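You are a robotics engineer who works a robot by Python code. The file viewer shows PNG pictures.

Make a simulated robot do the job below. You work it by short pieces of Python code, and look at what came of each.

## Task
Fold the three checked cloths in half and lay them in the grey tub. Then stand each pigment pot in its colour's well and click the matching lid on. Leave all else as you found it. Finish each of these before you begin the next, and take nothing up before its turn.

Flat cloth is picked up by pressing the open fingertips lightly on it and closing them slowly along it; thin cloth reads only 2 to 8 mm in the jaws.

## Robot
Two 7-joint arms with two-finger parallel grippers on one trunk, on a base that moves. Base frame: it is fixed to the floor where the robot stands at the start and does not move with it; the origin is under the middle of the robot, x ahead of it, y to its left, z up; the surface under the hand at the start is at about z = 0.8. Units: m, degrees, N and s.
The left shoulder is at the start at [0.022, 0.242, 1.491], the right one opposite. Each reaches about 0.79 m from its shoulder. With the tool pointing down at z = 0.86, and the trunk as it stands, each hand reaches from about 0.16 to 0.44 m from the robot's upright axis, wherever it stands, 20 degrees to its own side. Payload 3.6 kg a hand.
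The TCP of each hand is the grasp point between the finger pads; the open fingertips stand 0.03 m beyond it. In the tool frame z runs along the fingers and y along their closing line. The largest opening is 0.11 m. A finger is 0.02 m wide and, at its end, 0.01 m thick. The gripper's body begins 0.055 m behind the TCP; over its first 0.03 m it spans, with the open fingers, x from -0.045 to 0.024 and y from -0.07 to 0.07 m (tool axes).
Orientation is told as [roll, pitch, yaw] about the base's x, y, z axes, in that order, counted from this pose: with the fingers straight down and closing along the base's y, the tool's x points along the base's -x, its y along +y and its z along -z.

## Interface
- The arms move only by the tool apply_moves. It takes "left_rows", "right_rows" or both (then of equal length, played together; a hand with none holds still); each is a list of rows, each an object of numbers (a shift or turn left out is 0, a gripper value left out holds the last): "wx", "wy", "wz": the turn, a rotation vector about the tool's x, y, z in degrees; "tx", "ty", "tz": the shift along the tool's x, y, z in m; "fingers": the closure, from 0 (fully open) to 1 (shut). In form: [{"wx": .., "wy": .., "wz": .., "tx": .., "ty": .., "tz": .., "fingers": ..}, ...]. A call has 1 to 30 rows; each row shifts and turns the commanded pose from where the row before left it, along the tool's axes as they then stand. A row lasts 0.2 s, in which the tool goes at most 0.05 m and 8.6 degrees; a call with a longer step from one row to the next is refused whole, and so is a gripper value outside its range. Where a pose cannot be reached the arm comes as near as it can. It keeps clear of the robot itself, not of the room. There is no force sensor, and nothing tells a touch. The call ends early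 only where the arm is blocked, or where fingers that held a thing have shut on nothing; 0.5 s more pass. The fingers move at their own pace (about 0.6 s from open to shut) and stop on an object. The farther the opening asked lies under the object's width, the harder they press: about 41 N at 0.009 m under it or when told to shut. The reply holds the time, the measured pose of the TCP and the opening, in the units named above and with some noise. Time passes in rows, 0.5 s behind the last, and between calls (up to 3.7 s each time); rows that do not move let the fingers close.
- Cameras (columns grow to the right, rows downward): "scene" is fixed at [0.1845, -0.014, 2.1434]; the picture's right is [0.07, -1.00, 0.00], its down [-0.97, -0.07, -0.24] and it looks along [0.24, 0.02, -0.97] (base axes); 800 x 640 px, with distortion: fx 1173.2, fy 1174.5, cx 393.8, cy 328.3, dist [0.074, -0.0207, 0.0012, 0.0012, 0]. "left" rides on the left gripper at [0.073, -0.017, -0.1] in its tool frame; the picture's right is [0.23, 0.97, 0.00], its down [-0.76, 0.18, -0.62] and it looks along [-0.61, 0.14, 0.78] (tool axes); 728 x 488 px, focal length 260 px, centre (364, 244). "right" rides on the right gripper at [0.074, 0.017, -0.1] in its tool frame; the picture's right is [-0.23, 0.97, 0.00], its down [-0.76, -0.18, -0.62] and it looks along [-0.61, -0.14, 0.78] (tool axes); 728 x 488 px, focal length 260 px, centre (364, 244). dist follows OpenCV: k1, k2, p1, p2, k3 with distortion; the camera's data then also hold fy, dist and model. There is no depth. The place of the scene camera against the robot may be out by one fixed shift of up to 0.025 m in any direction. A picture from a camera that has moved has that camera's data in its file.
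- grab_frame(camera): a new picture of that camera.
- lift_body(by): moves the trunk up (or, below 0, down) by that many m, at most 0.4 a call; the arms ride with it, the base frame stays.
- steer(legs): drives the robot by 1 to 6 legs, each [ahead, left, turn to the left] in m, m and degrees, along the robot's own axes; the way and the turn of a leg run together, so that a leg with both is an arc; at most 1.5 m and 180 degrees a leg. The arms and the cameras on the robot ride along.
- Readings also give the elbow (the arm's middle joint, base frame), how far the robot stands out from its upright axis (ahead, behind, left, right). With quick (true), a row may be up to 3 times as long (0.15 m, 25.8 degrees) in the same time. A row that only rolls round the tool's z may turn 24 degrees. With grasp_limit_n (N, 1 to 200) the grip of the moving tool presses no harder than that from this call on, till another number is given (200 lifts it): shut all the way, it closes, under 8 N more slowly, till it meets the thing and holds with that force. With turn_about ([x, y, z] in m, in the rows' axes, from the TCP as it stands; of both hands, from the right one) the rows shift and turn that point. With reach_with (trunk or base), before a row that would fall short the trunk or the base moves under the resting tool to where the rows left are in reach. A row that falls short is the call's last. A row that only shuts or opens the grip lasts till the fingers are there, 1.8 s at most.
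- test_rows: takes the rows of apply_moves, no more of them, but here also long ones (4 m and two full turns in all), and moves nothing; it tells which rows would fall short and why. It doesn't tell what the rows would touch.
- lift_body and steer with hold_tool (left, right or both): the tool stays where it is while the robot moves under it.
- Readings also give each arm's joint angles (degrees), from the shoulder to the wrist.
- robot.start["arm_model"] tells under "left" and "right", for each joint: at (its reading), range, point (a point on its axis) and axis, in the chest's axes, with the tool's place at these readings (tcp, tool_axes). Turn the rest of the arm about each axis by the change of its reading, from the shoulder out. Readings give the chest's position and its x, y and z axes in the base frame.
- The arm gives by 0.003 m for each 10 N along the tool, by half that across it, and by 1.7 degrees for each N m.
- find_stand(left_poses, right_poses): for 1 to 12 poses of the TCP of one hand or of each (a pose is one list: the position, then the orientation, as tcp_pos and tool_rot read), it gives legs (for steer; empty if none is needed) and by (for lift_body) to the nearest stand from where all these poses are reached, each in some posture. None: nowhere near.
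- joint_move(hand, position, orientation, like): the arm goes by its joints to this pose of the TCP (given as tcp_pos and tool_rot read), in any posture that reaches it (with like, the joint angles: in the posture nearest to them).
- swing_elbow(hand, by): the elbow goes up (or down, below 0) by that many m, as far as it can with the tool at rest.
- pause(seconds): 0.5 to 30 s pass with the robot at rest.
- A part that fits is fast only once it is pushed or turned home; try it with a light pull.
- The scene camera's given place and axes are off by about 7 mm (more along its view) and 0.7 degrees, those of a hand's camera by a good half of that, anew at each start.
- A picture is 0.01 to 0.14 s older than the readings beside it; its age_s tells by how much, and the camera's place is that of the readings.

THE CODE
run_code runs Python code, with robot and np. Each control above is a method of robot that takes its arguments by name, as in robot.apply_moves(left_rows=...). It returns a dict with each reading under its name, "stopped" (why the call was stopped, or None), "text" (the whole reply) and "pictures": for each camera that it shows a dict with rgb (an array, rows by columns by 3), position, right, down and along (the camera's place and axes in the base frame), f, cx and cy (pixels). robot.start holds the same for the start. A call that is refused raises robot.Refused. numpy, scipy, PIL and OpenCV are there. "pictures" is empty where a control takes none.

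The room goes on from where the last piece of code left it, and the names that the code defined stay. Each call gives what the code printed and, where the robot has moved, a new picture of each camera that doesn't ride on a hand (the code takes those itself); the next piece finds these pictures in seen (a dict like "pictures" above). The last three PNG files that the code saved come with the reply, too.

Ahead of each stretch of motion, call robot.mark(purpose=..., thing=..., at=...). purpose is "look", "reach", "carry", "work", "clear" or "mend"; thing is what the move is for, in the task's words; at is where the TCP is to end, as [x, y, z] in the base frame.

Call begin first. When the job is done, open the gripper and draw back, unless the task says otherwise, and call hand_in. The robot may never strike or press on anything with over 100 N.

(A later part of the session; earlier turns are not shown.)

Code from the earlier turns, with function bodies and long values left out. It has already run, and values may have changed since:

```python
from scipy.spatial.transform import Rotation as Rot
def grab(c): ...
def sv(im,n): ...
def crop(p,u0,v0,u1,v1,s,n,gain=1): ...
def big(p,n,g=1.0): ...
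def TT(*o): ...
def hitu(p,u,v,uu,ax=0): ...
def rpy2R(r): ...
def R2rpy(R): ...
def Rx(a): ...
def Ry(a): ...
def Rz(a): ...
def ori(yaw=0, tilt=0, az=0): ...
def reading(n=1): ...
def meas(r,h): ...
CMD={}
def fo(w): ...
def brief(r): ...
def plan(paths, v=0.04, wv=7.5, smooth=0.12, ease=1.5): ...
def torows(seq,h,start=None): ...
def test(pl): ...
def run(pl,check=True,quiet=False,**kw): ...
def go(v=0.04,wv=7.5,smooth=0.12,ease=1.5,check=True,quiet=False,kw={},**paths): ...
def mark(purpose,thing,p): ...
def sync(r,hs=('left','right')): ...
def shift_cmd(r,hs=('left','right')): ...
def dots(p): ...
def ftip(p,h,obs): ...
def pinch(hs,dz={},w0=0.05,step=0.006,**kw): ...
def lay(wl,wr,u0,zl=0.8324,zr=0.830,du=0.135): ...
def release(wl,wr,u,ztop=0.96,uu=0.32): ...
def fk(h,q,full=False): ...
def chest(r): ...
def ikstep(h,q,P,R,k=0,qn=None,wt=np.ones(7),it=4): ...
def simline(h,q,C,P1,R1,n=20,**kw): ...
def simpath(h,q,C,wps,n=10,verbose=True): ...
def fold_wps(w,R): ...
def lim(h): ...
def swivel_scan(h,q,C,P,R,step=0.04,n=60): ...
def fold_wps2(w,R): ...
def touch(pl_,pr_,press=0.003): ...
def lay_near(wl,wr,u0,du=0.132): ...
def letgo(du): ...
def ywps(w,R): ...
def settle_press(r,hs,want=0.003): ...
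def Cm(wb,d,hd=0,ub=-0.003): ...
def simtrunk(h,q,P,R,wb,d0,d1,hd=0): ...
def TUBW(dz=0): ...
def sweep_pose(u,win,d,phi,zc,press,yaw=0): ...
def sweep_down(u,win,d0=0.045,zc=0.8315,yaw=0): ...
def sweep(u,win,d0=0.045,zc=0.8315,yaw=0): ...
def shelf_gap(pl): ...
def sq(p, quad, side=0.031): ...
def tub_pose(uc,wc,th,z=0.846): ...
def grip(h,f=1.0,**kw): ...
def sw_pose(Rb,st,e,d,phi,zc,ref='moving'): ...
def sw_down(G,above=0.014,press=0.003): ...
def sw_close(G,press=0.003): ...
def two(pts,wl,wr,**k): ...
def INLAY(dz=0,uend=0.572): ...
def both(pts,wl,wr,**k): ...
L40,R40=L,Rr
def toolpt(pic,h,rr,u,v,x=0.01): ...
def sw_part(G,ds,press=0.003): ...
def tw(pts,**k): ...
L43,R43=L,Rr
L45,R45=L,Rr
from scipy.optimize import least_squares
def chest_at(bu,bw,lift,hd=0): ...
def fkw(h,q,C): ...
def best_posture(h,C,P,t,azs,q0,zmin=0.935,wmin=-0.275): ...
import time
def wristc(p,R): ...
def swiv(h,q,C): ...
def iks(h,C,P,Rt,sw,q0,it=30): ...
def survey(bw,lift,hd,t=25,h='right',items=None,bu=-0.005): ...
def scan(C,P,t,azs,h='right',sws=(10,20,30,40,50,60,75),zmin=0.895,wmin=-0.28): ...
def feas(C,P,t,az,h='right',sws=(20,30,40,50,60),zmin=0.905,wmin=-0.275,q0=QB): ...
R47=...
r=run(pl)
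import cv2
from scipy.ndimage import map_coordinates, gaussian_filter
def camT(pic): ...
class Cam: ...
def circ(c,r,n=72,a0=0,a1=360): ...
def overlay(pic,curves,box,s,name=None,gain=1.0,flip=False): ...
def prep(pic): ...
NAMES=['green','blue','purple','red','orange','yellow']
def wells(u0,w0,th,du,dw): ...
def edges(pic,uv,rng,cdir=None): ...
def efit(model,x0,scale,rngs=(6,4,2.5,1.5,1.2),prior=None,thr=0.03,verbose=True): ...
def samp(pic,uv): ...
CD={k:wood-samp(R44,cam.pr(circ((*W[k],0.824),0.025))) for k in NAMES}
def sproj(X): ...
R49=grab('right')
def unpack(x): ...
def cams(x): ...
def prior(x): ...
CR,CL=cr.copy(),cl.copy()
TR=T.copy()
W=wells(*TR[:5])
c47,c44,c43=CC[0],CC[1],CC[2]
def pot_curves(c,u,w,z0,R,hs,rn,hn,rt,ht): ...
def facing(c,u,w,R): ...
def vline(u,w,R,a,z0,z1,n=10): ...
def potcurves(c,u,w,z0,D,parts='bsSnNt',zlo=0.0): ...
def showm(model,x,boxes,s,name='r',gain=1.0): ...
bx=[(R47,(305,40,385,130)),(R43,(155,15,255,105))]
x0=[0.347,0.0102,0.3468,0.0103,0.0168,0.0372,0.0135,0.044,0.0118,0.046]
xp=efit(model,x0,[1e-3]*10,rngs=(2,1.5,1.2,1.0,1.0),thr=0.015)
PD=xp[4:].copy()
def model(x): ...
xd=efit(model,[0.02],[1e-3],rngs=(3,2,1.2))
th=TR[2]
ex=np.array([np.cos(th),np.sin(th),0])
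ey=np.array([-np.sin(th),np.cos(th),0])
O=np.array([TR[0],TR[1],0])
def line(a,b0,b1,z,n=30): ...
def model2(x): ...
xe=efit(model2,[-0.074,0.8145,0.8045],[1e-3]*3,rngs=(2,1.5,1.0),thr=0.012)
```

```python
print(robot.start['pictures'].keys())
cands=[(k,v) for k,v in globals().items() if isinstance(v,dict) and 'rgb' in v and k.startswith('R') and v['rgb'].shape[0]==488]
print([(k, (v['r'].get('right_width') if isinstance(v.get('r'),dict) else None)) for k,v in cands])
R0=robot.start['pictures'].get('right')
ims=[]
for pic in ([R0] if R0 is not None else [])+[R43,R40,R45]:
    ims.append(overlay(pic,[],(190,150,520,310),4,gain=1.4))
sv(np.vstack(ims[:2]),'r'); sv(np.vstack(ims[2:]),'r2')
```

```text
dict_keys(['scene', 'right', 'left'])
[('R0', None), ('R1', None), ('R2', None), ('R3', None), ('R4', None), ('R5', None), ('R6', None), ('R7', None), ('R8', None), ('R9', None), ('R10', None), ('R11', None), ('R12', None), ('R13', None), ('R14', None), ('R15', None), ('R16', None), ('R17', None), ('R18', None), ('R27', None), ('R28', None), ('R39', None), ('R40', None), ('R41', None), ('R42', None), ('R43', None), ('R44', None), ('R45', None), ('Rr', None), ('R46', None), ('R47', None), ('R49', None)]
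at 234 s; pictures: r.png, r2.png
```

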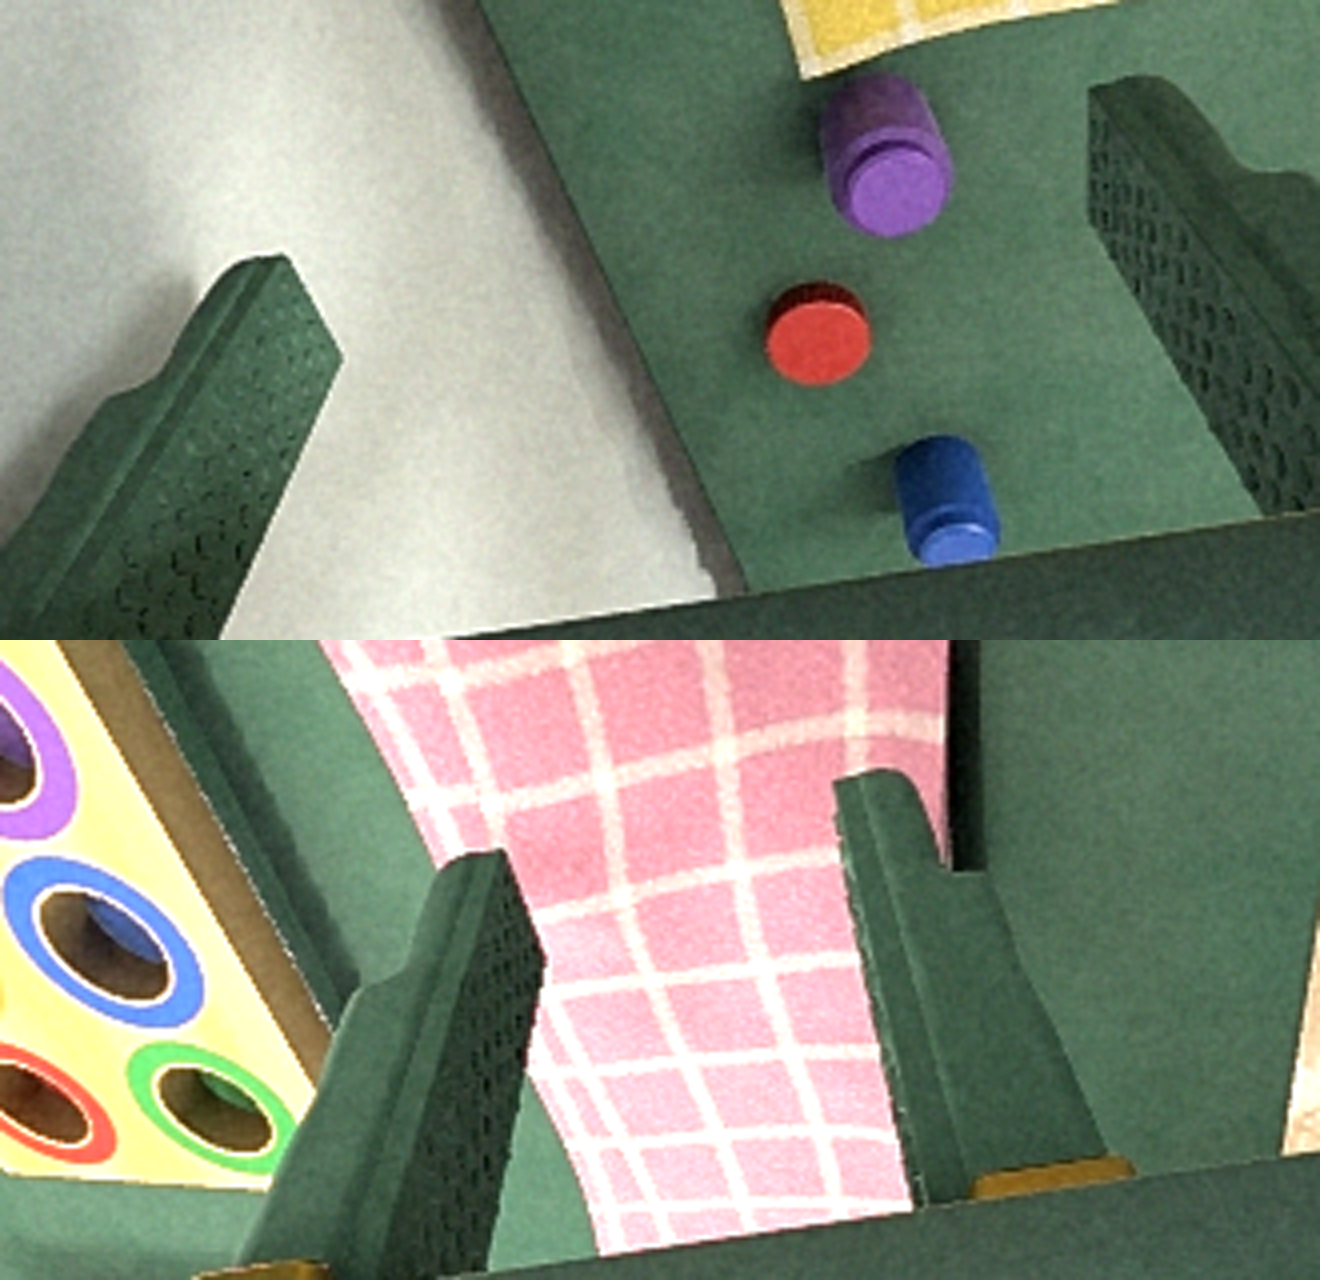

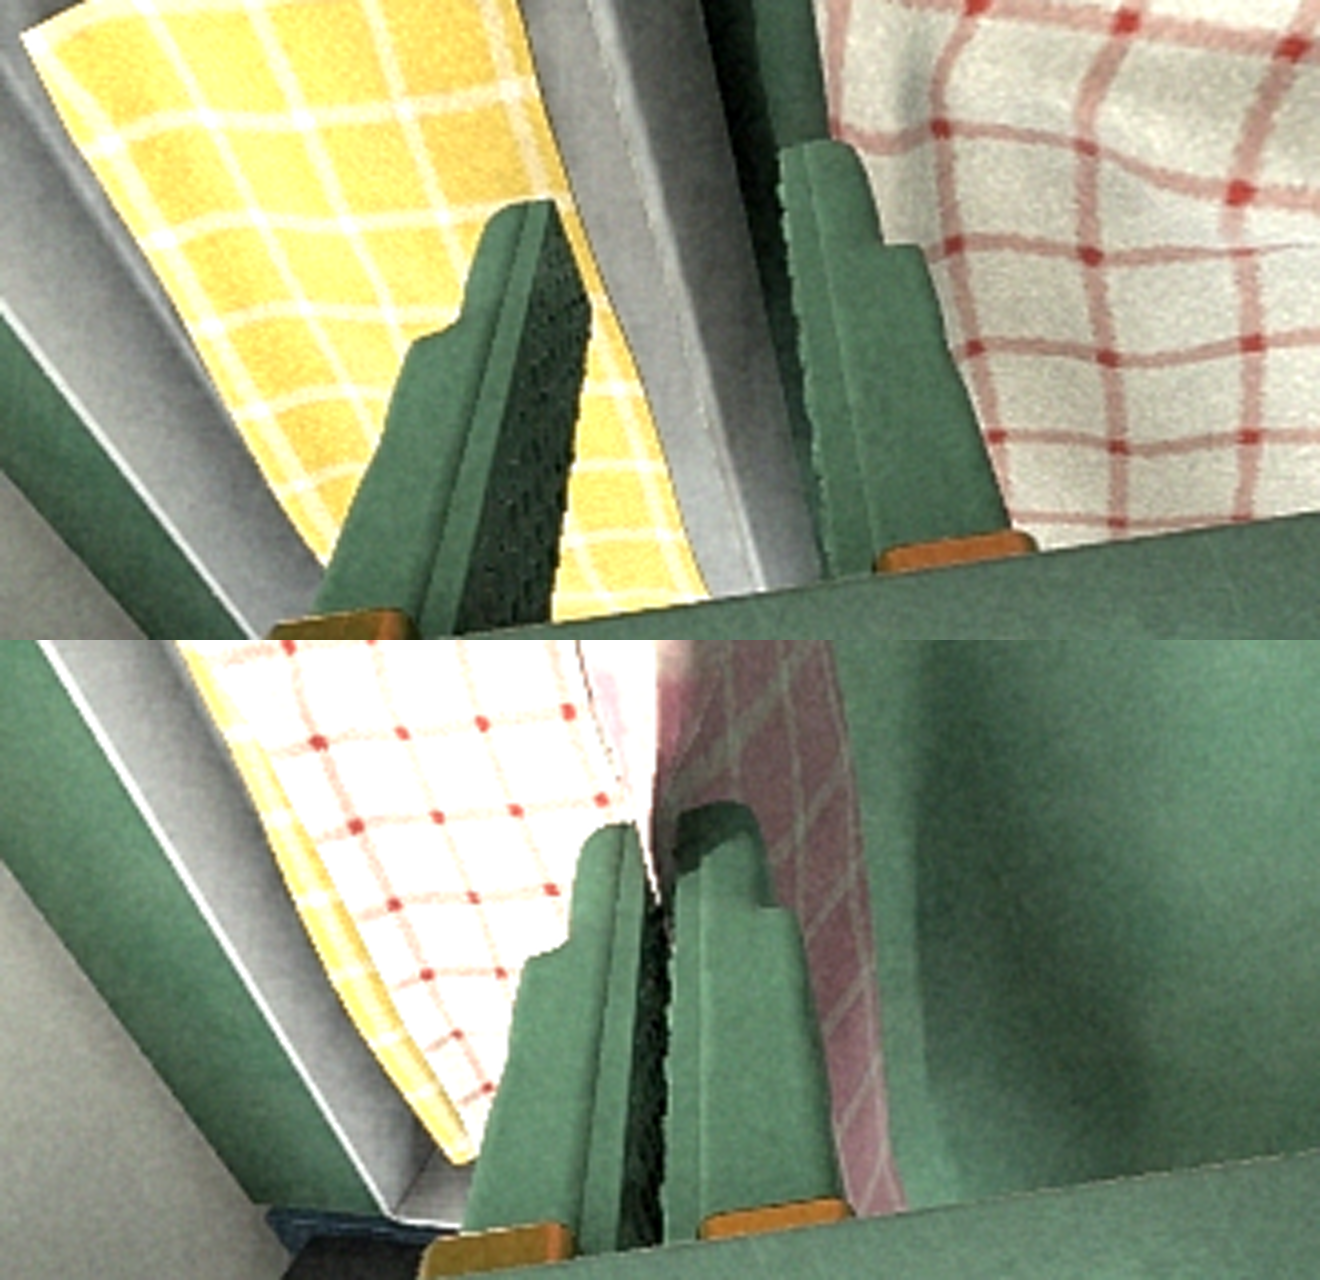

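```python
P_,R_=meas(r,'right'); p_,A_=camT(R49); pc=R_.T@(p_-P_); Ac=R_.T@A_; print(np.round(pc,4)); print(np.round(Ac.T,3))
obs=[(0.1102,-1,1,286,253),(0.1102,-1,-1,345,360),(0.1102,1,1,1088,89),(0.1102,1,-1,1088,225),(0.0442,-1,1,503,208),(0.0442,-1,-1,547,322),(0.0442,1,1,833,141),(0.0299,-1,1,553,199),(0.0299,-1,-1,593,312),(0.0299,1,1,779,150)]
def fres(x,pri=True):
    p=pc+x[:3]; A=Ac@Rot.from_rotvec(x[3:6]).as_matrix(); o=[]
    for op,sy,sx,X,Y in obs:
        q=(np.array([sx*x[6],sy*(op/2+x[7]),0.03])-p)@A
        o+=[R49['cx']+260*q[0]/q[2]-(190+X/4-0.5),R49['cy']+260*q[1]/q[2]-(150+Y/4-0.5)]
    return np.r_[o,(x[3:6]-CR[3:])/0.003*0.25,x[7]/0.0005*0.25]
s=least_squares(fres,np.r_[np.zeros(3),CR[3:],0.01,0],x_scale=1e-3); print(np.round(s.x,4),np.round(s.fun,2)); print(R49['cx'],R49['cy'],R49['f'])
dpc=Ac.T@s.x[:3]; print('in camera axes',np.round(dpc,4),'bundle',np.round(CR,4))
```

```text
[ 0.074   0.017  -0.1004]
[[-0.227  0.974  0.   ]
 [-0.761 -0.177 -0.624]
 [-0.608 -0.141  0.781]]
[-0.0008  0.002   0.0022  0.0071  0.0037 -0.0071  0.01    0.0009] [-0.21 -0.16 -0.19  0.14 -0.05  0.01 -0.31 -0.72  0.2  -0.03  0.19  0.15  0.   -0.03  0.   -0.28  0.11  0.52  0.24  0.42 -0.15 -0.25 -0.74  0.47]
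364.0 244.0 259.5
in camera axes [ 0.0021 -0.0011  0.0019] bundle [ 0.0013 -0.0004 -0.0002  0.0089  0.0067  0.0019]
at 234 s; pictures: none, as the robot has not moved
```

```python
DPC=np.array([0.0021,-0.0011,0.0019]); DRC=np.array([0.008,0.005,-0.003])
def camR(pic,dr=(0,0,0),world=(0,0,0)): return Cam(pic,DPC,DRC+np.array(dr),world)
DU,DW,RR,TH,WD=0.07,0.06,0.02755,0.0245,0.016
def fit_tray(pic,x0,names=NAMES,rngs=(5,3,2,1.2),mask=None,verbose=False):
    # x: u,w,z,th, camera rot about table x,y (level)
    def cam(x):
        c=camR(pic); c.A=Rot.from_rotvec([x[4],x[5],0]).as_matrix()@c.A; return c
    def model(x):
        c=cam(x); Wl=wells(x[0],x[1],x[3],DU,DW); o=[]
        for k in names:
            X=circ((*Wl[k],x[2]),RR,60); uv=c.pr(X); o.append((pic,uv,None if mask is None else mask(uv),CD[k]))
        return o
    x=efit(model,x0,[1e-3]*3+[1e-2,3e-3,3e-3],rngs=rngs,prior=lambda x:0.3*x[4:]/0.006,verbose=verbose)
    return x,cam(x),model
xt,ct,mt=fit_tray(R49,[0.466,0.135,0.828,-0.038,0,0],verbose=True); print(np.round(xt,4))
zb=xt[2]-TH
def model(x): return [(R49,uv) for uv in potcurves(ct,x[0],x[1],zb,x[2:])]
xp2=efit(model,[0.3455,0.012,*(PD*0.985)],[1e-3]*8,rngs=(3,2,1.2,1.0),thr=0.015); print(np.round(xp2,5),zb)
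showm(lambda x:model(xp2)+mt(xt),None,[(R49,(305,40,590,250))],4)
```

```text
fit: n 314 median |res| px 0.14
[ 0.4665  0.136   0.8277 -0.0364  0.0064 -0.0012]
fit: n 145 median |res| px 0.10
[0.3472 0.0105 0.0168 0.0357 0.0131 0.0357 0.0123 0.0392] 0.8032354683695898
at 234 s; pictures: r.png
```

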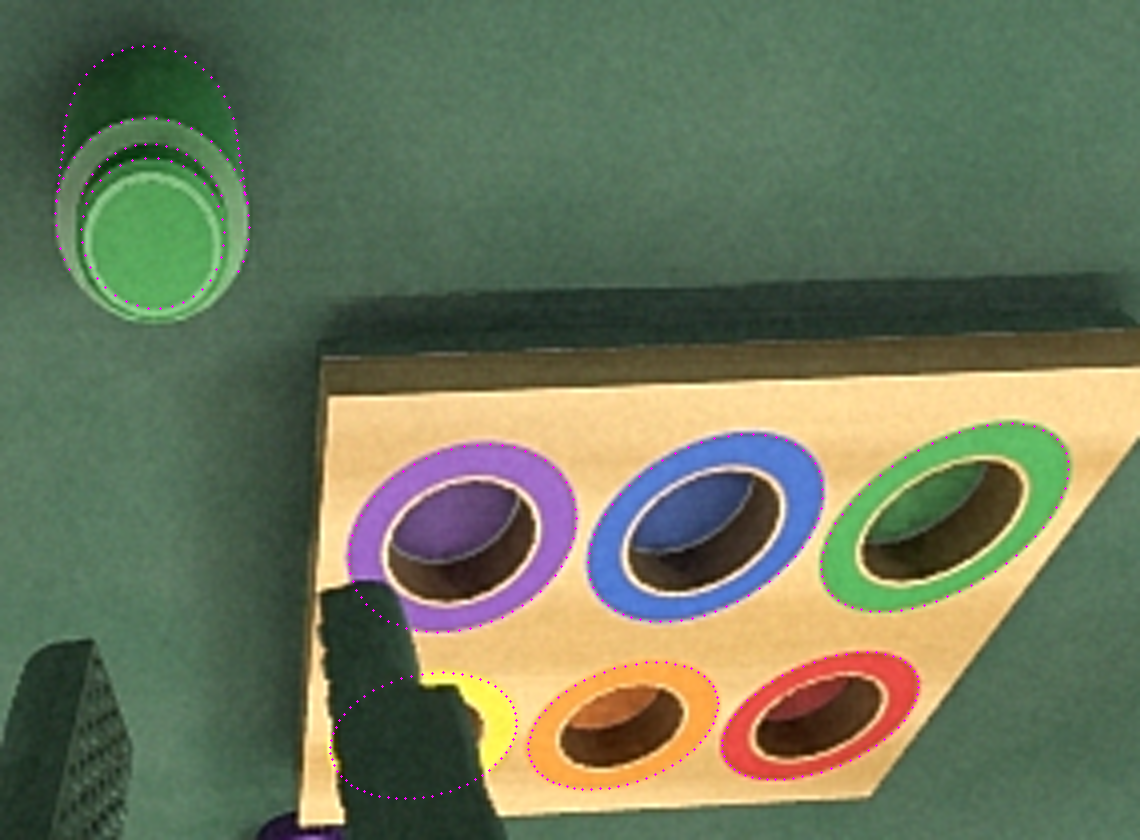

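```python
PD=np.array([0.0168,0.0358,0.0131,0.0423,0.0117,0.044])
def grasp_pose(xy,z0,az,t,low,mid):
    st,ct_=np.sin(np.radians(t)),np.cos(np.radians(t)); f=np.array([np.cos(np.radians(az)),np.sin(np.radians(az)),0])
    Tz=z0+low+0.01*st; s=(z0+mid-Tz)/ct_
    return np.array([xy[0],xy[1],Tz+0.03*ct_])+f*(s*st-0.03*st), ori(az,t,az)
def up(P,dz,back=0,az=0): return np.array(P)+np.array([-back*np.cos(np.radians(az)),-back*np.sin(np.radians(az)),dz])
FO=fo(0.052); FP=fo(0.027)
Pg,Rg=grasp_pose(xp2[:2],zb,10,14,0.020,0.029); print(Pg)
mark('reach','green pigment pot',Pg)
r=go(right=[(up(Pg,0.045),Rg,FO),(Pg,Rg,FO)],v=0.03)
Rr=grab('right'); Ra=Rr; crop(Rr,230,100,500,310,4,'r',1.2)
```

```text
[0.3417 0.0095 0.8548]
left p [0.4644 0.5388 0.9703] err mm [-0.6 -1.2  0.3] rot err 0.4 w 0.0507 elb [0.301 0.781 1.058] q [65.1, 36.5, -56.4, 116.7, 110.4, -136.8, 26.4]
right p [0.3418 0.01   0.8552] err mm [0.1 0.5 0.4] rot err 0.1 w 0.0517 elb [ 0.029 -0.067  0.951] q [-7.5, 38.9, 10.8, 130.9, 83.7, -121.4, 49.9]
t 235.1 base [-0.0032  0.3691] hd -0.4 chest [0.0488 0.374  1.1921] pitch 8.2 out [0.51, 0.28, 0.48, 0.52]
at 235 s; pictures: scene, r.png
```

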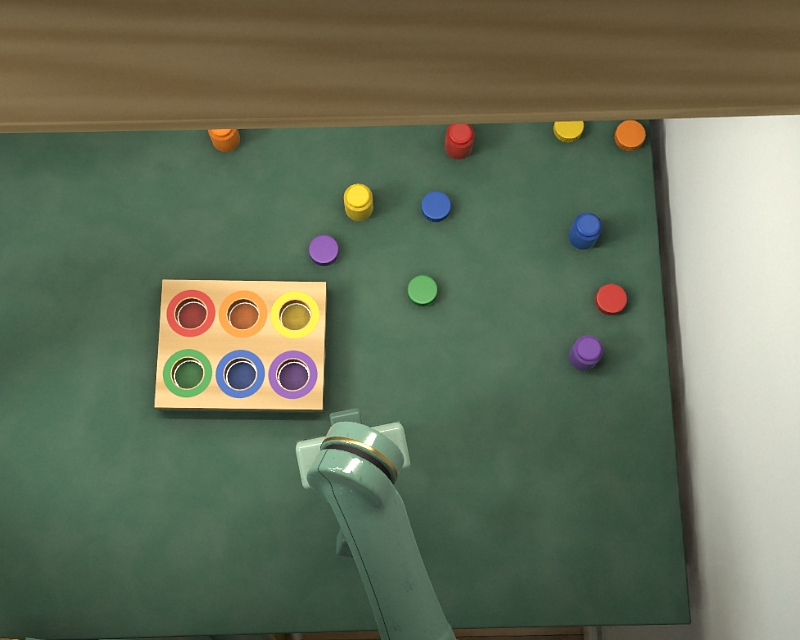

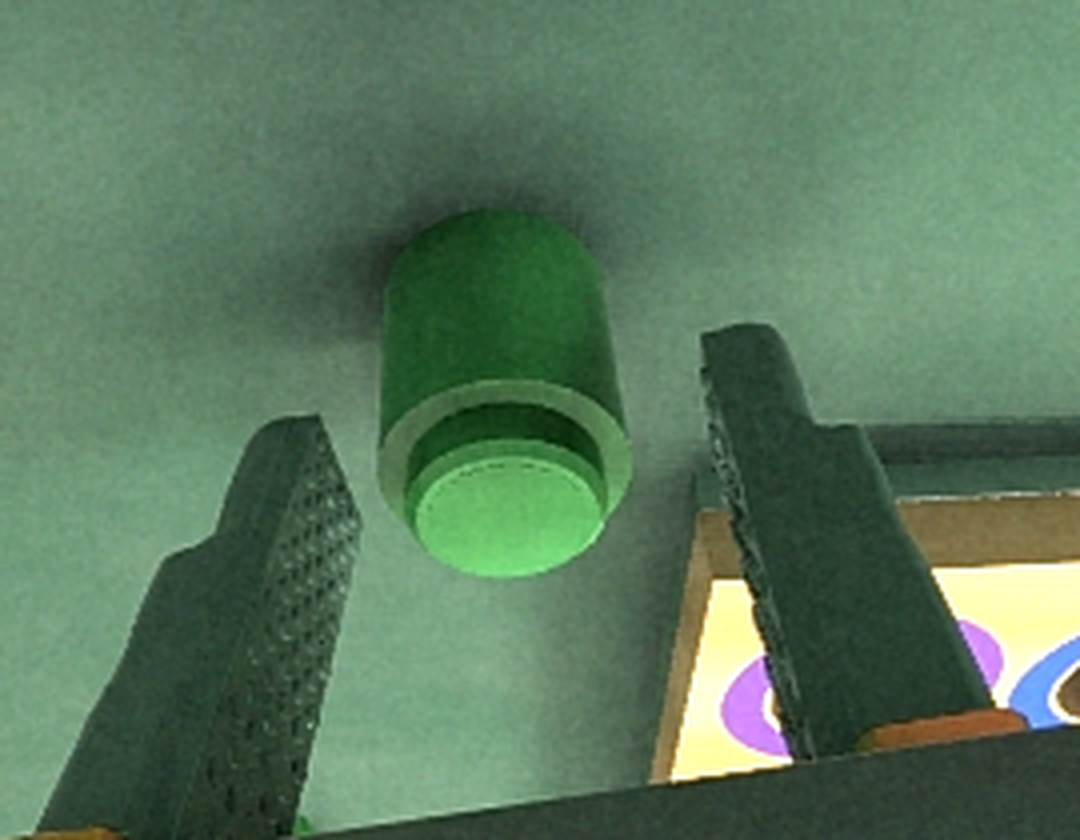

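```python
def fit_pot(c,x0,parts='bsSnNt',rngs=(4,2.5,1.5,1.0),zs=0.003,zlo=0.0,verbose=False,thr=0.015):
    def model(x): return [(c.pic,uv) for uv in potcurves(c,x[0],x[1],x[2],PD,parts,zlo)]
    z0=x0[2]
    x=efit(model,x0,[1e-3]*3,rngs=rngs,prior=lambda x:[0.3*(x[2]-z0)/zs],thr=thr,verbose=verbose)
    return x,model
c=camR(Ra); xa,ma=fit_pot(c,[0.3472,0.0105,zb],verbose=True); print(np.round(xa,4))
def model(x): return [(Ra,uv) for uv in potcurves(c,x[0],x[1],xa[2],x[2:])]
x2=efit(model,[xa[0],xa[1],*PD],[1e-3]*8,rngs=(1.5,1.0,1.0),thr=0.015); print(np.round(x2,5))
r=grip('right',FP)
Rr=grab('right'); Rb=Rr; c=camR(Rb); xb_,mb=fit_pot(c,xa,verbose=True); print(np.round(xb_,4))
showm(lambda x:ma(xa)+mb(xb_),None,[(Ra,(300,140,420,260)),(Rb,(300,140,420,260))],6,gain=1.3)
```

```text
fit: n 94 median |res| px 0.42
[0.355  0.0102 0.7939]
fit: n 107 median |res| px 0.36
[0.3534 0.0105 0.0163 0.0373 0.0133 0.0442 0.0114 0.0446]
left p [0.4645 0.5389 0.9702] err mm [-0.5 -1.1  0.2] rot err 0.4 w 0.0507 elb [0.301 0.781 1.058] q [65.1, 36.5, -56.4, 116.7, 110.4, -136.7, 26.4]
right p [0.3409 0.0097 0.8559] err mm [-0.7  0.1  1.1] rot err 0.1 w 0.0326 elb [ 0.028 -0.068  0.952] q [-7.7, 39.0, 10.9, 131.1, 83.9, -121.5, 50.1]
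t 235.6 base [-0.0032  0.3691] hd -0.4 chest [0.0488 0.374  1.1922] pitch 8.2 out [0.51, 0.28, 0.48, 0.52]
fit: n 109 median |res| px 0.36
[0.3558 0.0088 0.7917]
at 236 s; pictures: scene, r.png
```

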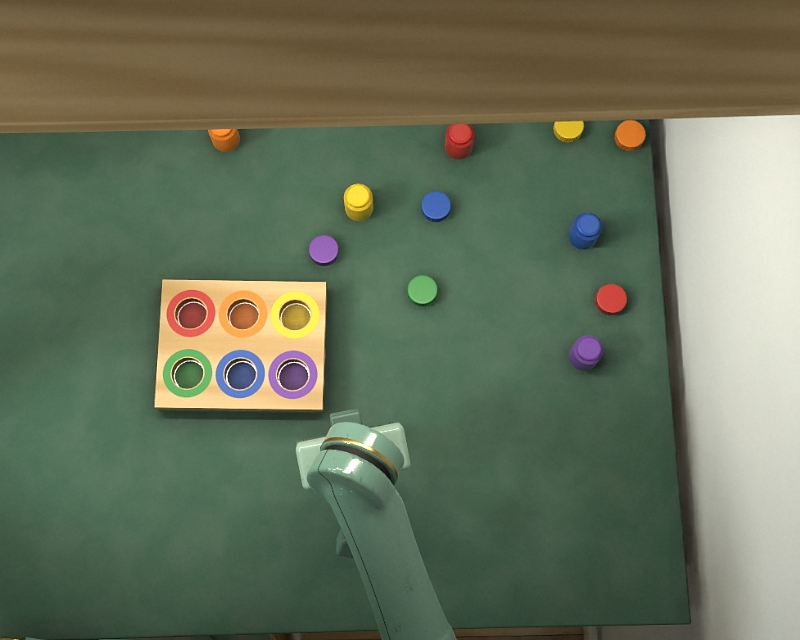

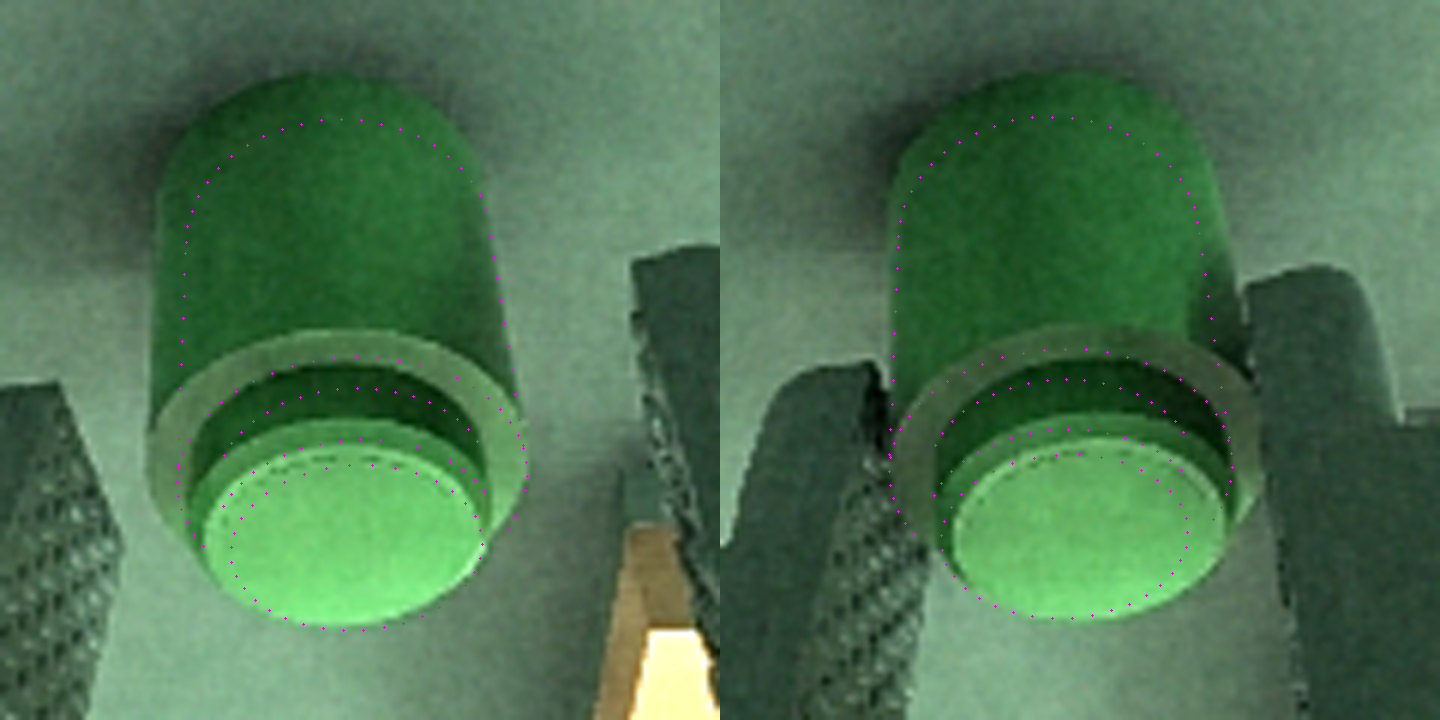

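```python
def gradim(pic):
    if 'gx' not in pic:
        im=np.stack([gaussian_filter(prep(pic)[...,k],0.6) for k in range(3)],-1); gy,gx=np.gradient(im,axis=(0,1)); pic['gx'],pic['gy']=gx,gy
    return pic['gx'],pic['gy']
def score_shift(pic,curves,R=9,step=0.5,cap=0.03):
    gx,gy=gradim(pic); uv=np.vstack(curves); n=[]
    for cv in curves:
        t=np.gradient(cv,axis=0); t/=np.linalg.norm(t,axis=1,keepdims=True)+1e-9; n.append(np.c_[t[:,1],-t[:,0]])
    n=np.vstack(n); d=np.arange(-R,R+0.01,step); DX,DY=np.meshgrid(d,d); D=np.c_[DX.ravel(),DY.ravel()]
    mx=(uv[None,:,0]+D[:,0:1]).astype('f4'); my=(uv[None,:,1]+D[:,1:2]).astype('f4')
    a=cv2.remap(gx.astype('f4'),mx,my,cv2.INTER_LINEAR); b=cv2.remap(gy.astype('f4'),mx,my,cv2.INTER_LINEAR)
    g=np.linalg.norm(a*n[None,:,0:1]+b*n[None,:,1:2],axis=-1); s=np.tanh(g/cap).mean(1); i=s.argmax(); return s[i],D[i]
def coarse(c,curvefn,x0,ref_h,R=9,depths=(-0.006,-0.003,0,0.003,0.006)):
    best=None; x0=np.array(x0,float); h=np.array([0,0,ref_h])
    for dz in depths:
        x=c.hit(c.pr(x0+h),x0[2]+ref_h+dz)-h
        for RR_ in (R,2):
            s,D=score_shift(c.pic,curvefn(x),RR_,0.5 if RR_<12 else 1.0)
            x=c.hit(c.pr(x+h)+D,x[2]+ref_h)-h
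        if best is None or s>best[0]: best=(s,x)
    return best[1],best[0]
def fit_pot(c,x0,parts='bsSnNt',zs=0.003,zlo=0.0,verbose=False,thr=0.015,R=9,depths=(-0.004,-0.002,0,0.002,0.004)):
    cf=lambda x:potcurves(c,x[0],x[1],x[2],PD,parts,zlo)
    z0=x0[2]; x1,s=coarse(c,cf,x0,0.035,R,depths)
    model=lambda x:[(c.pic,uv) for uv in cf(x)]
    x=efit(model,x1,[1e-3]*3,rngs=(1.5,1.2,1.0),prior=lambda x:[0.3*(x[2]-z0)/zs],thr=thr,verbose=verbose)
    return x,model
c=camR(Ra); xa,ma=fit_pot(c,[0.3472,0.0105,zb],verbose=True); print(np.round(xa,4))
def model(x): return [(Ra,uv) for uv in potcurves(camR(Ra),x[0],x[1],xa[2],x[2:])]
x2=efit(model,[xa[0],xa[1],*PD],[1e-3]*8,rngs=(1.2,1.0,1.0),thr=0.015); print(np.round(x2,5))
xb_,mb=fit_pot(camR(Rb),xa,verbose=True); print(np.round(xb_,4))
showm(lambda x:ma(xa)+mb(xb_),None,[(Ra,(300,140,420,260)),(Rb,(300,140,420,260))],6,gain=1.3)
```

```text
fit: n 149 median |res| px 0.19
[0.3453 0.0091 0.801 ]
fit: n 148 median |res| px 0.13
[0.3449 0.0092 0.0167 0.0362 0.013  0.0425 0.0116 0.0442]
fit: n 134 median |res| px 0.26
[0.3451 0.0111 0.8009]
at 236 s; pictures: r.png
```

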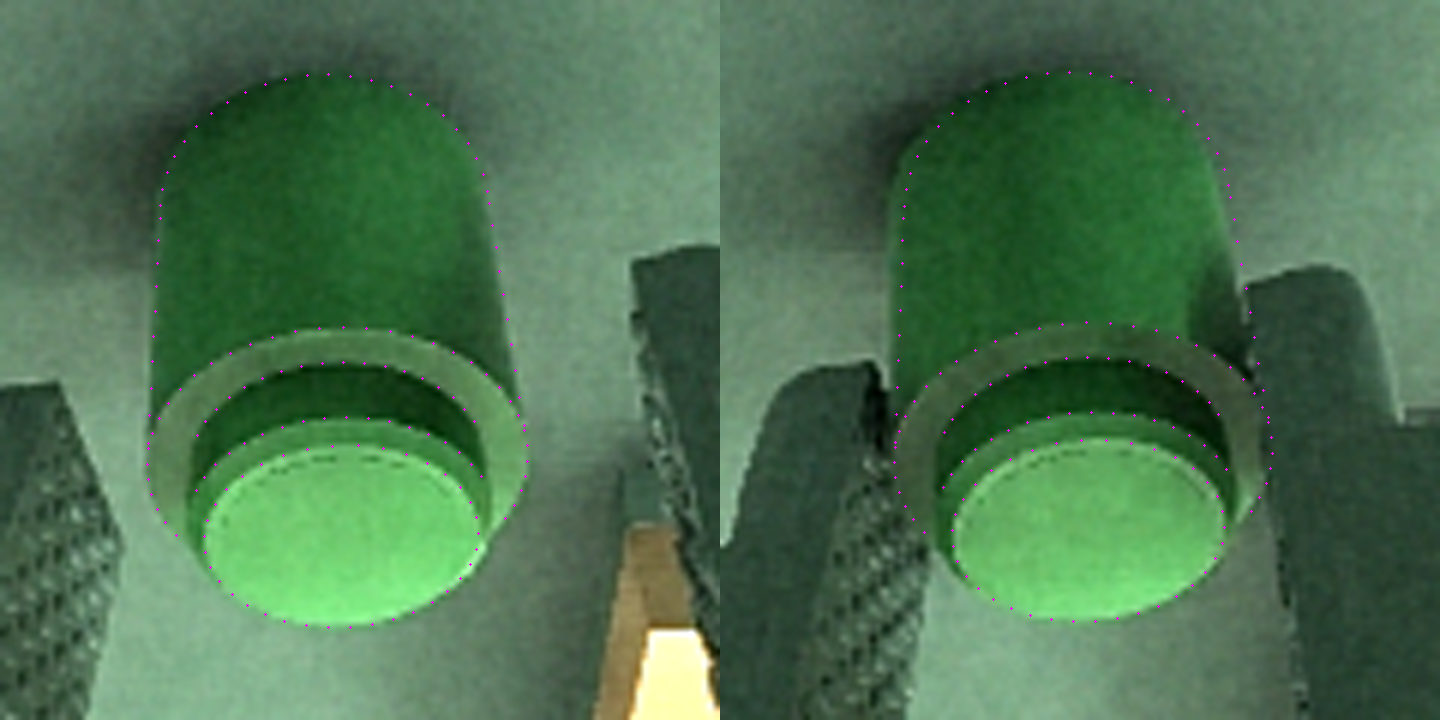

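```python
PD=np.array([0.01675,0.0361,0.0130,0.0424,0.0116,0.0441])
def potcurves2(c,x,parts='bsSnNt',zlo=0.0):
    # x: u,w,z of bottom centre, tilt about table x,y
    Rt=Rot.from_rotvec([x[3],x[4],0]).as_matrix(); B=np.array(x[:3])
    class V: pass
    v=V(); v.p=(c.p-B)@Rt; v.pr=lambda X:c.pr(X@Rt.T+B)
    return potcurves(v,0,0,0,PD,parts,zlo)
def fit_held(c,x0,parts='bsSnNt',verbose=False,zs=0.003):
    x1,_=fit_pot(c,x0,parts,R=5,zs=zs); z0=x0[2]
    model=lambda x:[(c.pic,uv) for uv in potcurves2(c,x,parts)]
    x=efit(model,np.r_[x1,0,0],[1e-3]*3+[1e-2]*2,rngs=(2.5,1.5,1.2,1.0),prior=lambda x:[0.3*(x[2]-z0)/zs,0.3*x[3]/0.02,0.3*x[4]/0.02],thr=0.015,verbose=verbose)
    return x,model
Wn=wells(xt[0],xt[1],xt[3],DU,DW); print(Wn)
Pm,Rm=meas(r,'right'); off=xb_-Pm; print(off)
Ph=np.r_[Wn['green']-off[:2],Pg[2]+TH+0.009]
mark('carry','green pigment pot',Ph-[0,0,0.025])
r=go(right=[(up(Pg,0.042),Rg,FP),(up(Ph,0.010),Rg,FP),(Ph,Rg,FP)],v=0.035)
Rr=grab('right'); Rc=Rr; crop(Rr,180,60,560,310,3,'r',1.0)
```

```text
{'green': array([0.4337, 0.1973]), 'blue': array([0.4315, 0.1373]), 'purple': array([0.4293, 0.0773]), 'red': array([0.5037, 0.1947]), 'orange': array([0.5015, 0.1348]), 'yellow': array([0.4993, 0.0748])}
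[ 0.0041  0.0015 -0.055 ]
left p [0.4646 0.539  0.9701] err mm [-0.4 -1.   0.1] rot err 0.4 w 0.0507 elb [0.3   0.781 1.059] q [65.0, 36.4, -56.4, 116.7, 110.2, -136.7, 26.3]
right p [0.4299 0.1965 0.8893] err mm [0.4 0.7 1. ] rot err 0.1 w 0.0326 elb [ 0.208 -0.002  0.945] q [33.2, 28.3, -34.5, 122.1, 89.5, -142.0, 92.9]
t 237.7 base [-0.0032  0.3691] hd -0.4 chest [0.0488 0.3742 1.1927] pitch 8.2 out [0.51, 0.28, 0.48, 0.45]
at 238 s; pictures: scene, r.png
```

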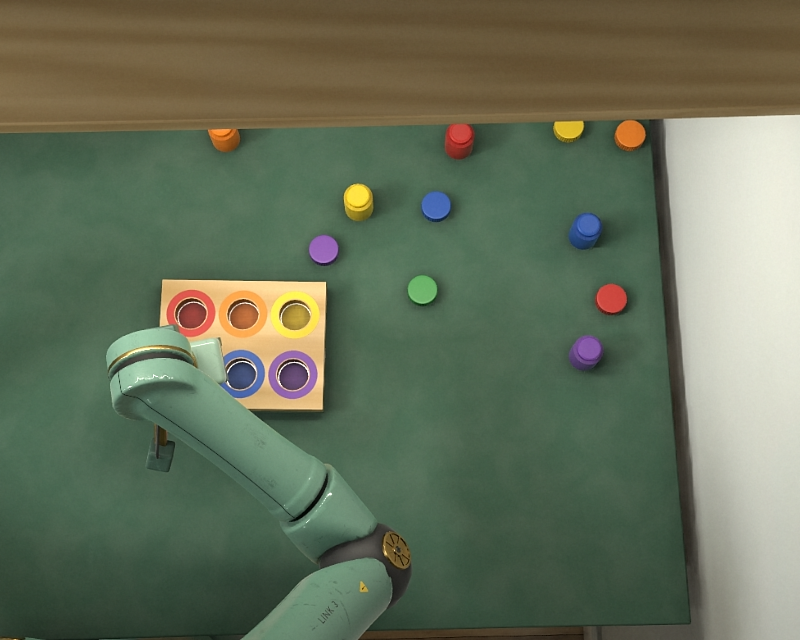

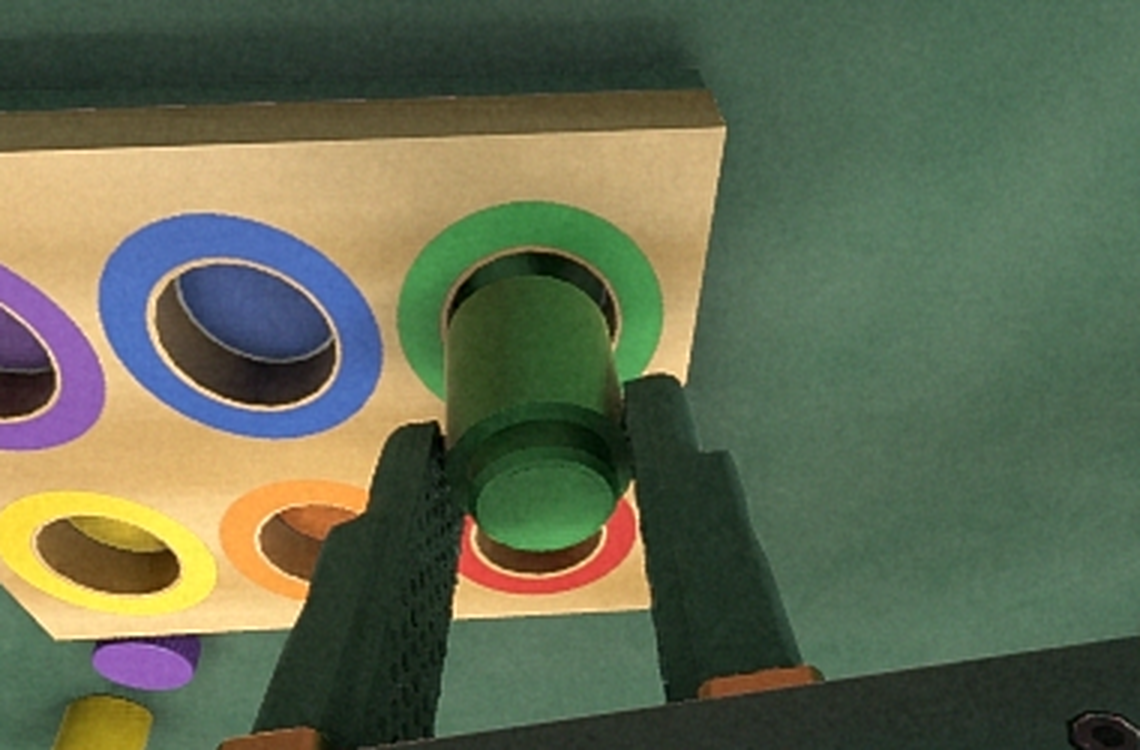

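```python
def avg_pic(cam,n=3):
    ps=[grab(cam) for _ in range(n)]; p=dict(ps[-1]); p['rgb']=np.mean([q['rgb'].astype(float) for q in ps],0).round().astype('u1')
    for k in ('position','right','down','along'): p[k]=np.mean([np.array(q[k]) for q in ps],0)
    p.pop('sm',None);p.pop('gx',None); return p
def fit_tray2(pic,x0,names=NAMES,verbose=False):
    c=camR(pic)
    def cf(x):
        Wl=wells(x[0],x[1],x0[3],DU,DW); return [c.pr(circ((*Wl[k],x[2]),RR,40)) for k in names]
    x1,s=coarse(c,cf,x0[:3],0.0,R=10,depths=(-0.003,0,0.003))
    return fit_tray(pic,np.r_[x1,x0[3],0,0],names,rngs=(3,2,1.2,1.2),verbose=verbose)
def assess(pic,xt0,name,xpot0,verbose=True,show=True):
    x,c,mt=fit_tray2(pic,xt0,verbose=verbose); Wl=wells(x[0],x[1],x[3],DU,DW)
    xh,mh=fit_held(c,xpot0,verbose=verbose)
    d=np.r_[Wl[name]-xh[:2],x[2]-xh[2]]
    print('tray',np.round(x,4),'pot',np.round(xh,4),'tilt deg',np.round(np.degrees(xh[3:]),1),'well-pot mm',np.round(d*1000,1))
    if show:
        hole=(pic,c.pr(circ((*Wl[name],x[2]),0.0179,60))); uv=c.pr(xh[:3]+[0,0,0.015])
        showm(lambda _:mt(x)+mh(xh)+[hole],None,[(pic,(uv[0]-110,uv[1]-70,uv[0]+110,uv[1]+80))],5,gain=1.3)
    return x,xh,d
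t0=time.time(); Rc=avg_pic('right'); Pm,_=meas(r,'right')
xt1,xh,d=assess(Rc,xt,'green',Pm+off); print(time.time()-t0, np.round(xh[:3]-Pm,4))
```

```text
fit: n 295 median |res| px 0.17
fit: n 147 median |res| px 0.16
tray [ 0.4666  0.1363  0.8268 -0.0329 -0.0001  0.0023] pot [ 0.4327  0.1964  0.8346 -0.0326  0.0015] tilt deg [-1.9  0.1] well-pot mm [ 0.9  1.  -7.8]
1.5319709777832031 [ 0.0028 -0.     -0.0547]
at 238 s; pictures: r.png
```

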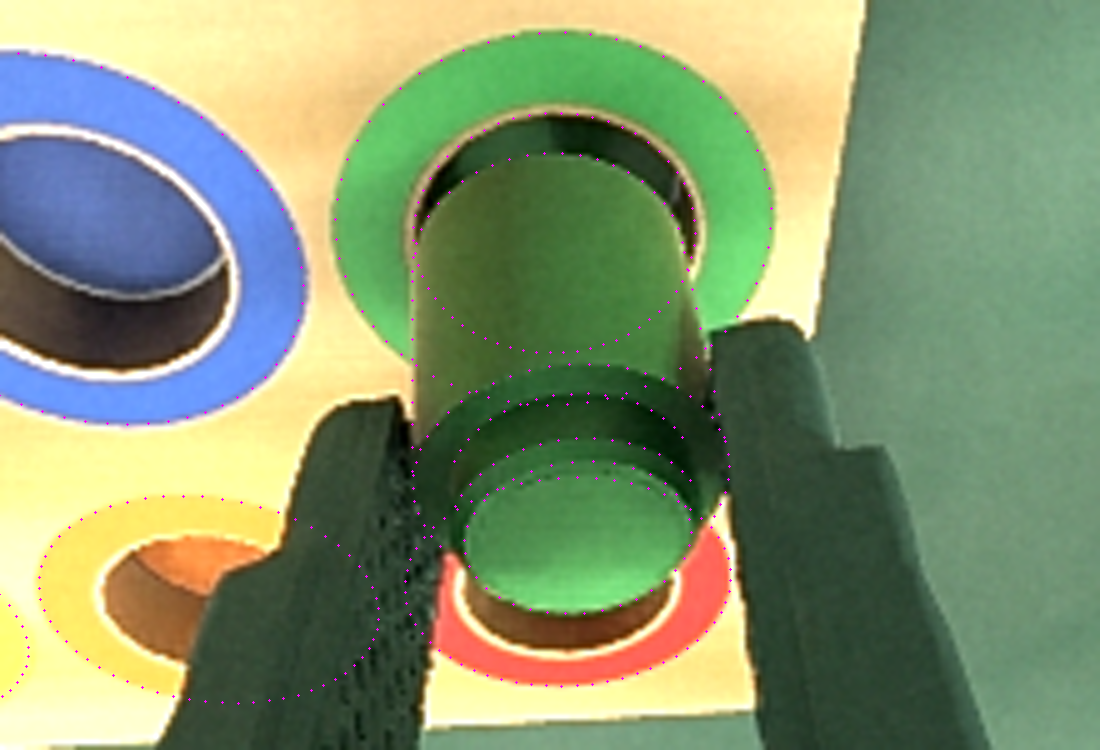

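```python
def corrected(xh,d,r,gain_t=1.0):
    P,R=CMD['right']; Pm,_=meas(r,'right'); Rt=Rot.from_rotvec([-xh[3]*gain_t,-xh[4]*gain_t,0]).as_matrix()
    arm=Pm-xh[:3]
    return P+(Rt@arm-arm)+d, Rt@R     # bottom of the held thing level with the target surface
P0,R0_=corrected(xh,d,r)
r=go(right=[(up(P0,0.003),R0_,FP),(up(P0,-0.006),R0_,FP)],v=0.005,ease=0.7,smooth=0.05,check=False)
Rr=grab('right'); crop(Rr,260,100,460,270,5,'r',1.3)
```

```text
left p [0.4646 0.539  0.9701] err mm [-0.4 -1.   0.1] rot err 0.4 w 0.0507 elb [0.3   0.781 1.059] q [65.0, 36.4, -56.4, 116.7, 110.2, -136.7, 26.3]
right p [0.431  0.1953 0.875 ] err mm [0.7 0.2 0.5] rot err 0.2 w 0.0326 elb [0.195 0.002 0.936] q [29.9, 27.4, -32.1, 120.8, 84.2, -136.7, 86.2]
t 239.0 base [-0.0032  0.3691] hd -0.4 chest [0.0488 0.3741 1.1927] pitch 8.2 out [0.51, 0.28, 0.48, 0.45]
at 239 s; pictures: scene, r.png
```

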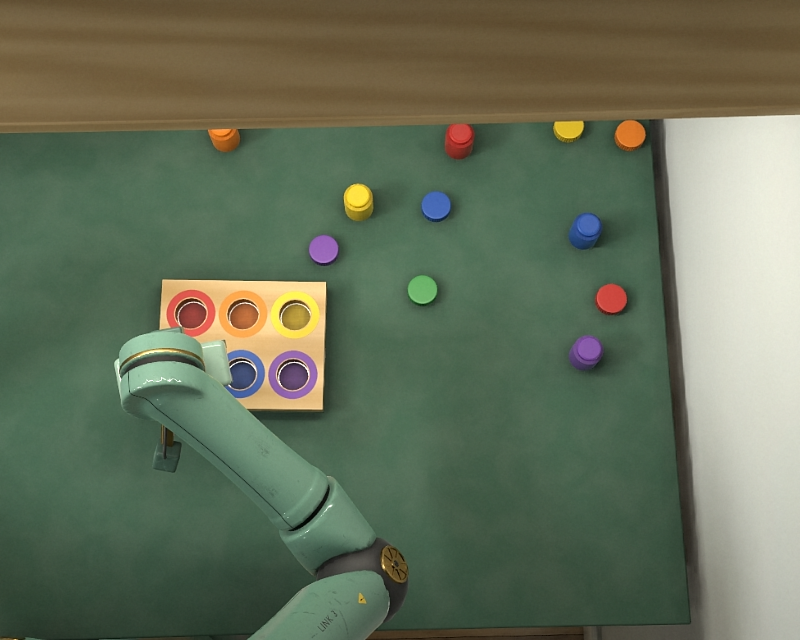

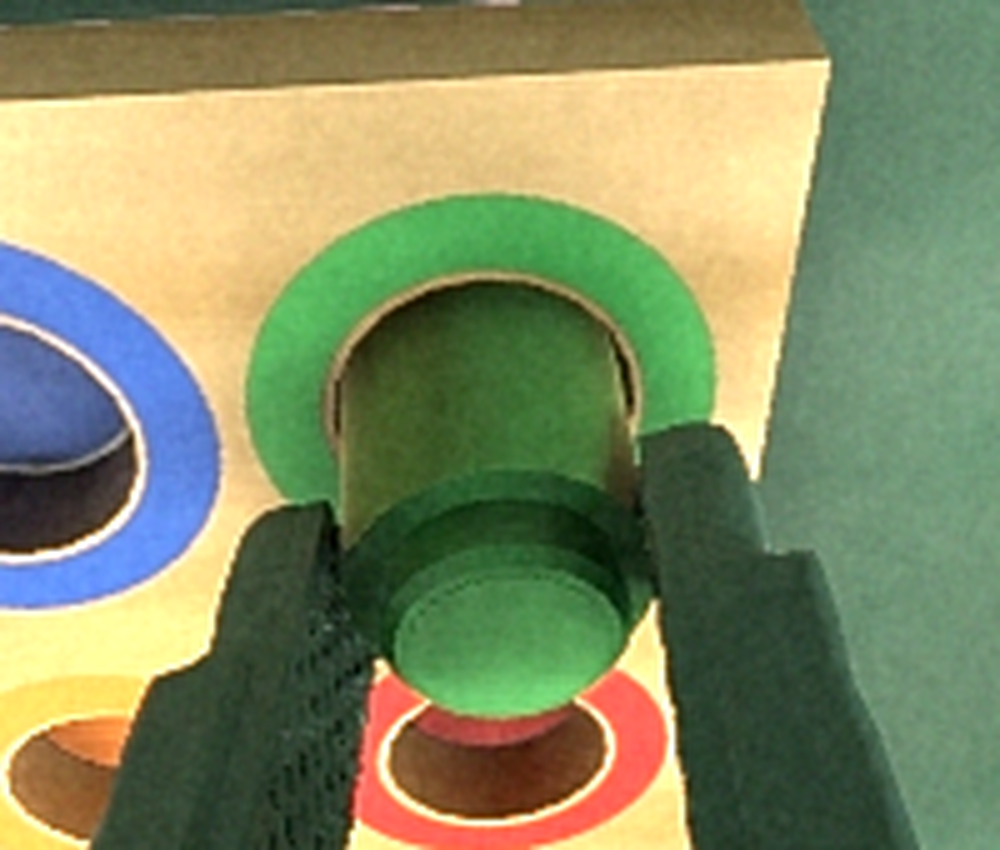

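```python
r=go(right=[(up(P0,-0.0175),R0_,FP)],v=0.006,ease=0.7,check=False)
Pm,_=meas(r,'right'); print('depth reached',P0[2]+0.0007-Pm[2])
FR=fo(0.048)
mark('clear','green pigment pot',up(P0,0.04))
r=grip('right',FR,quiet=True)
Rr=avg_pic('right'); Rd=Rr
x,c,mt=fit_tray2(Rd,xt1); Wl=wells(x[0],x[1],x[3],DU,DW)
xs_,ms=fit_pot(c,[*Wl['green'],x[2]-WD],parts='sSnNt',zlo=0.024,zs=0.002,R=5); print('seated: pot-well mm',np.round((xs_-np.r_[Wl['green'],x[2]])*1000,1))
showm(lambda _:mt(x)+ms(xs_),None,[(Rd,(260,100,460,270))],5,gain=1.3)
```

```text
left p [0.4638 0.5393 0.9705] err mm [-1.2 -0.7  0.5] rot err 0.4 w 0.0507 elb [0.3   0.781 1.059] q [64.9, 36.4, -56.4, 116.7, 110.2, -136.7, 26.3]
right p [0.4306 0.1954 0.8679] err mm [0.3 0.4 4.9] rot err 0.1 w 0.0326 elb [0.19  0.004 0.933] q [28.8, 27.1, -31.9, 120.1, 81.3, -134.4, 83.6]
t 239.8 base [-0.0032  0.3691] hd -0.4 chest [0.0477 0.3744 1.1931] pitch 8.1 out [0.51, 0.28, 0.48, 0.44]
depth reached 0.013268899654775068
seated: pot-well mm [  1.2   0.1 -14.2]
at 240 s; pictures: scene, r.png
```

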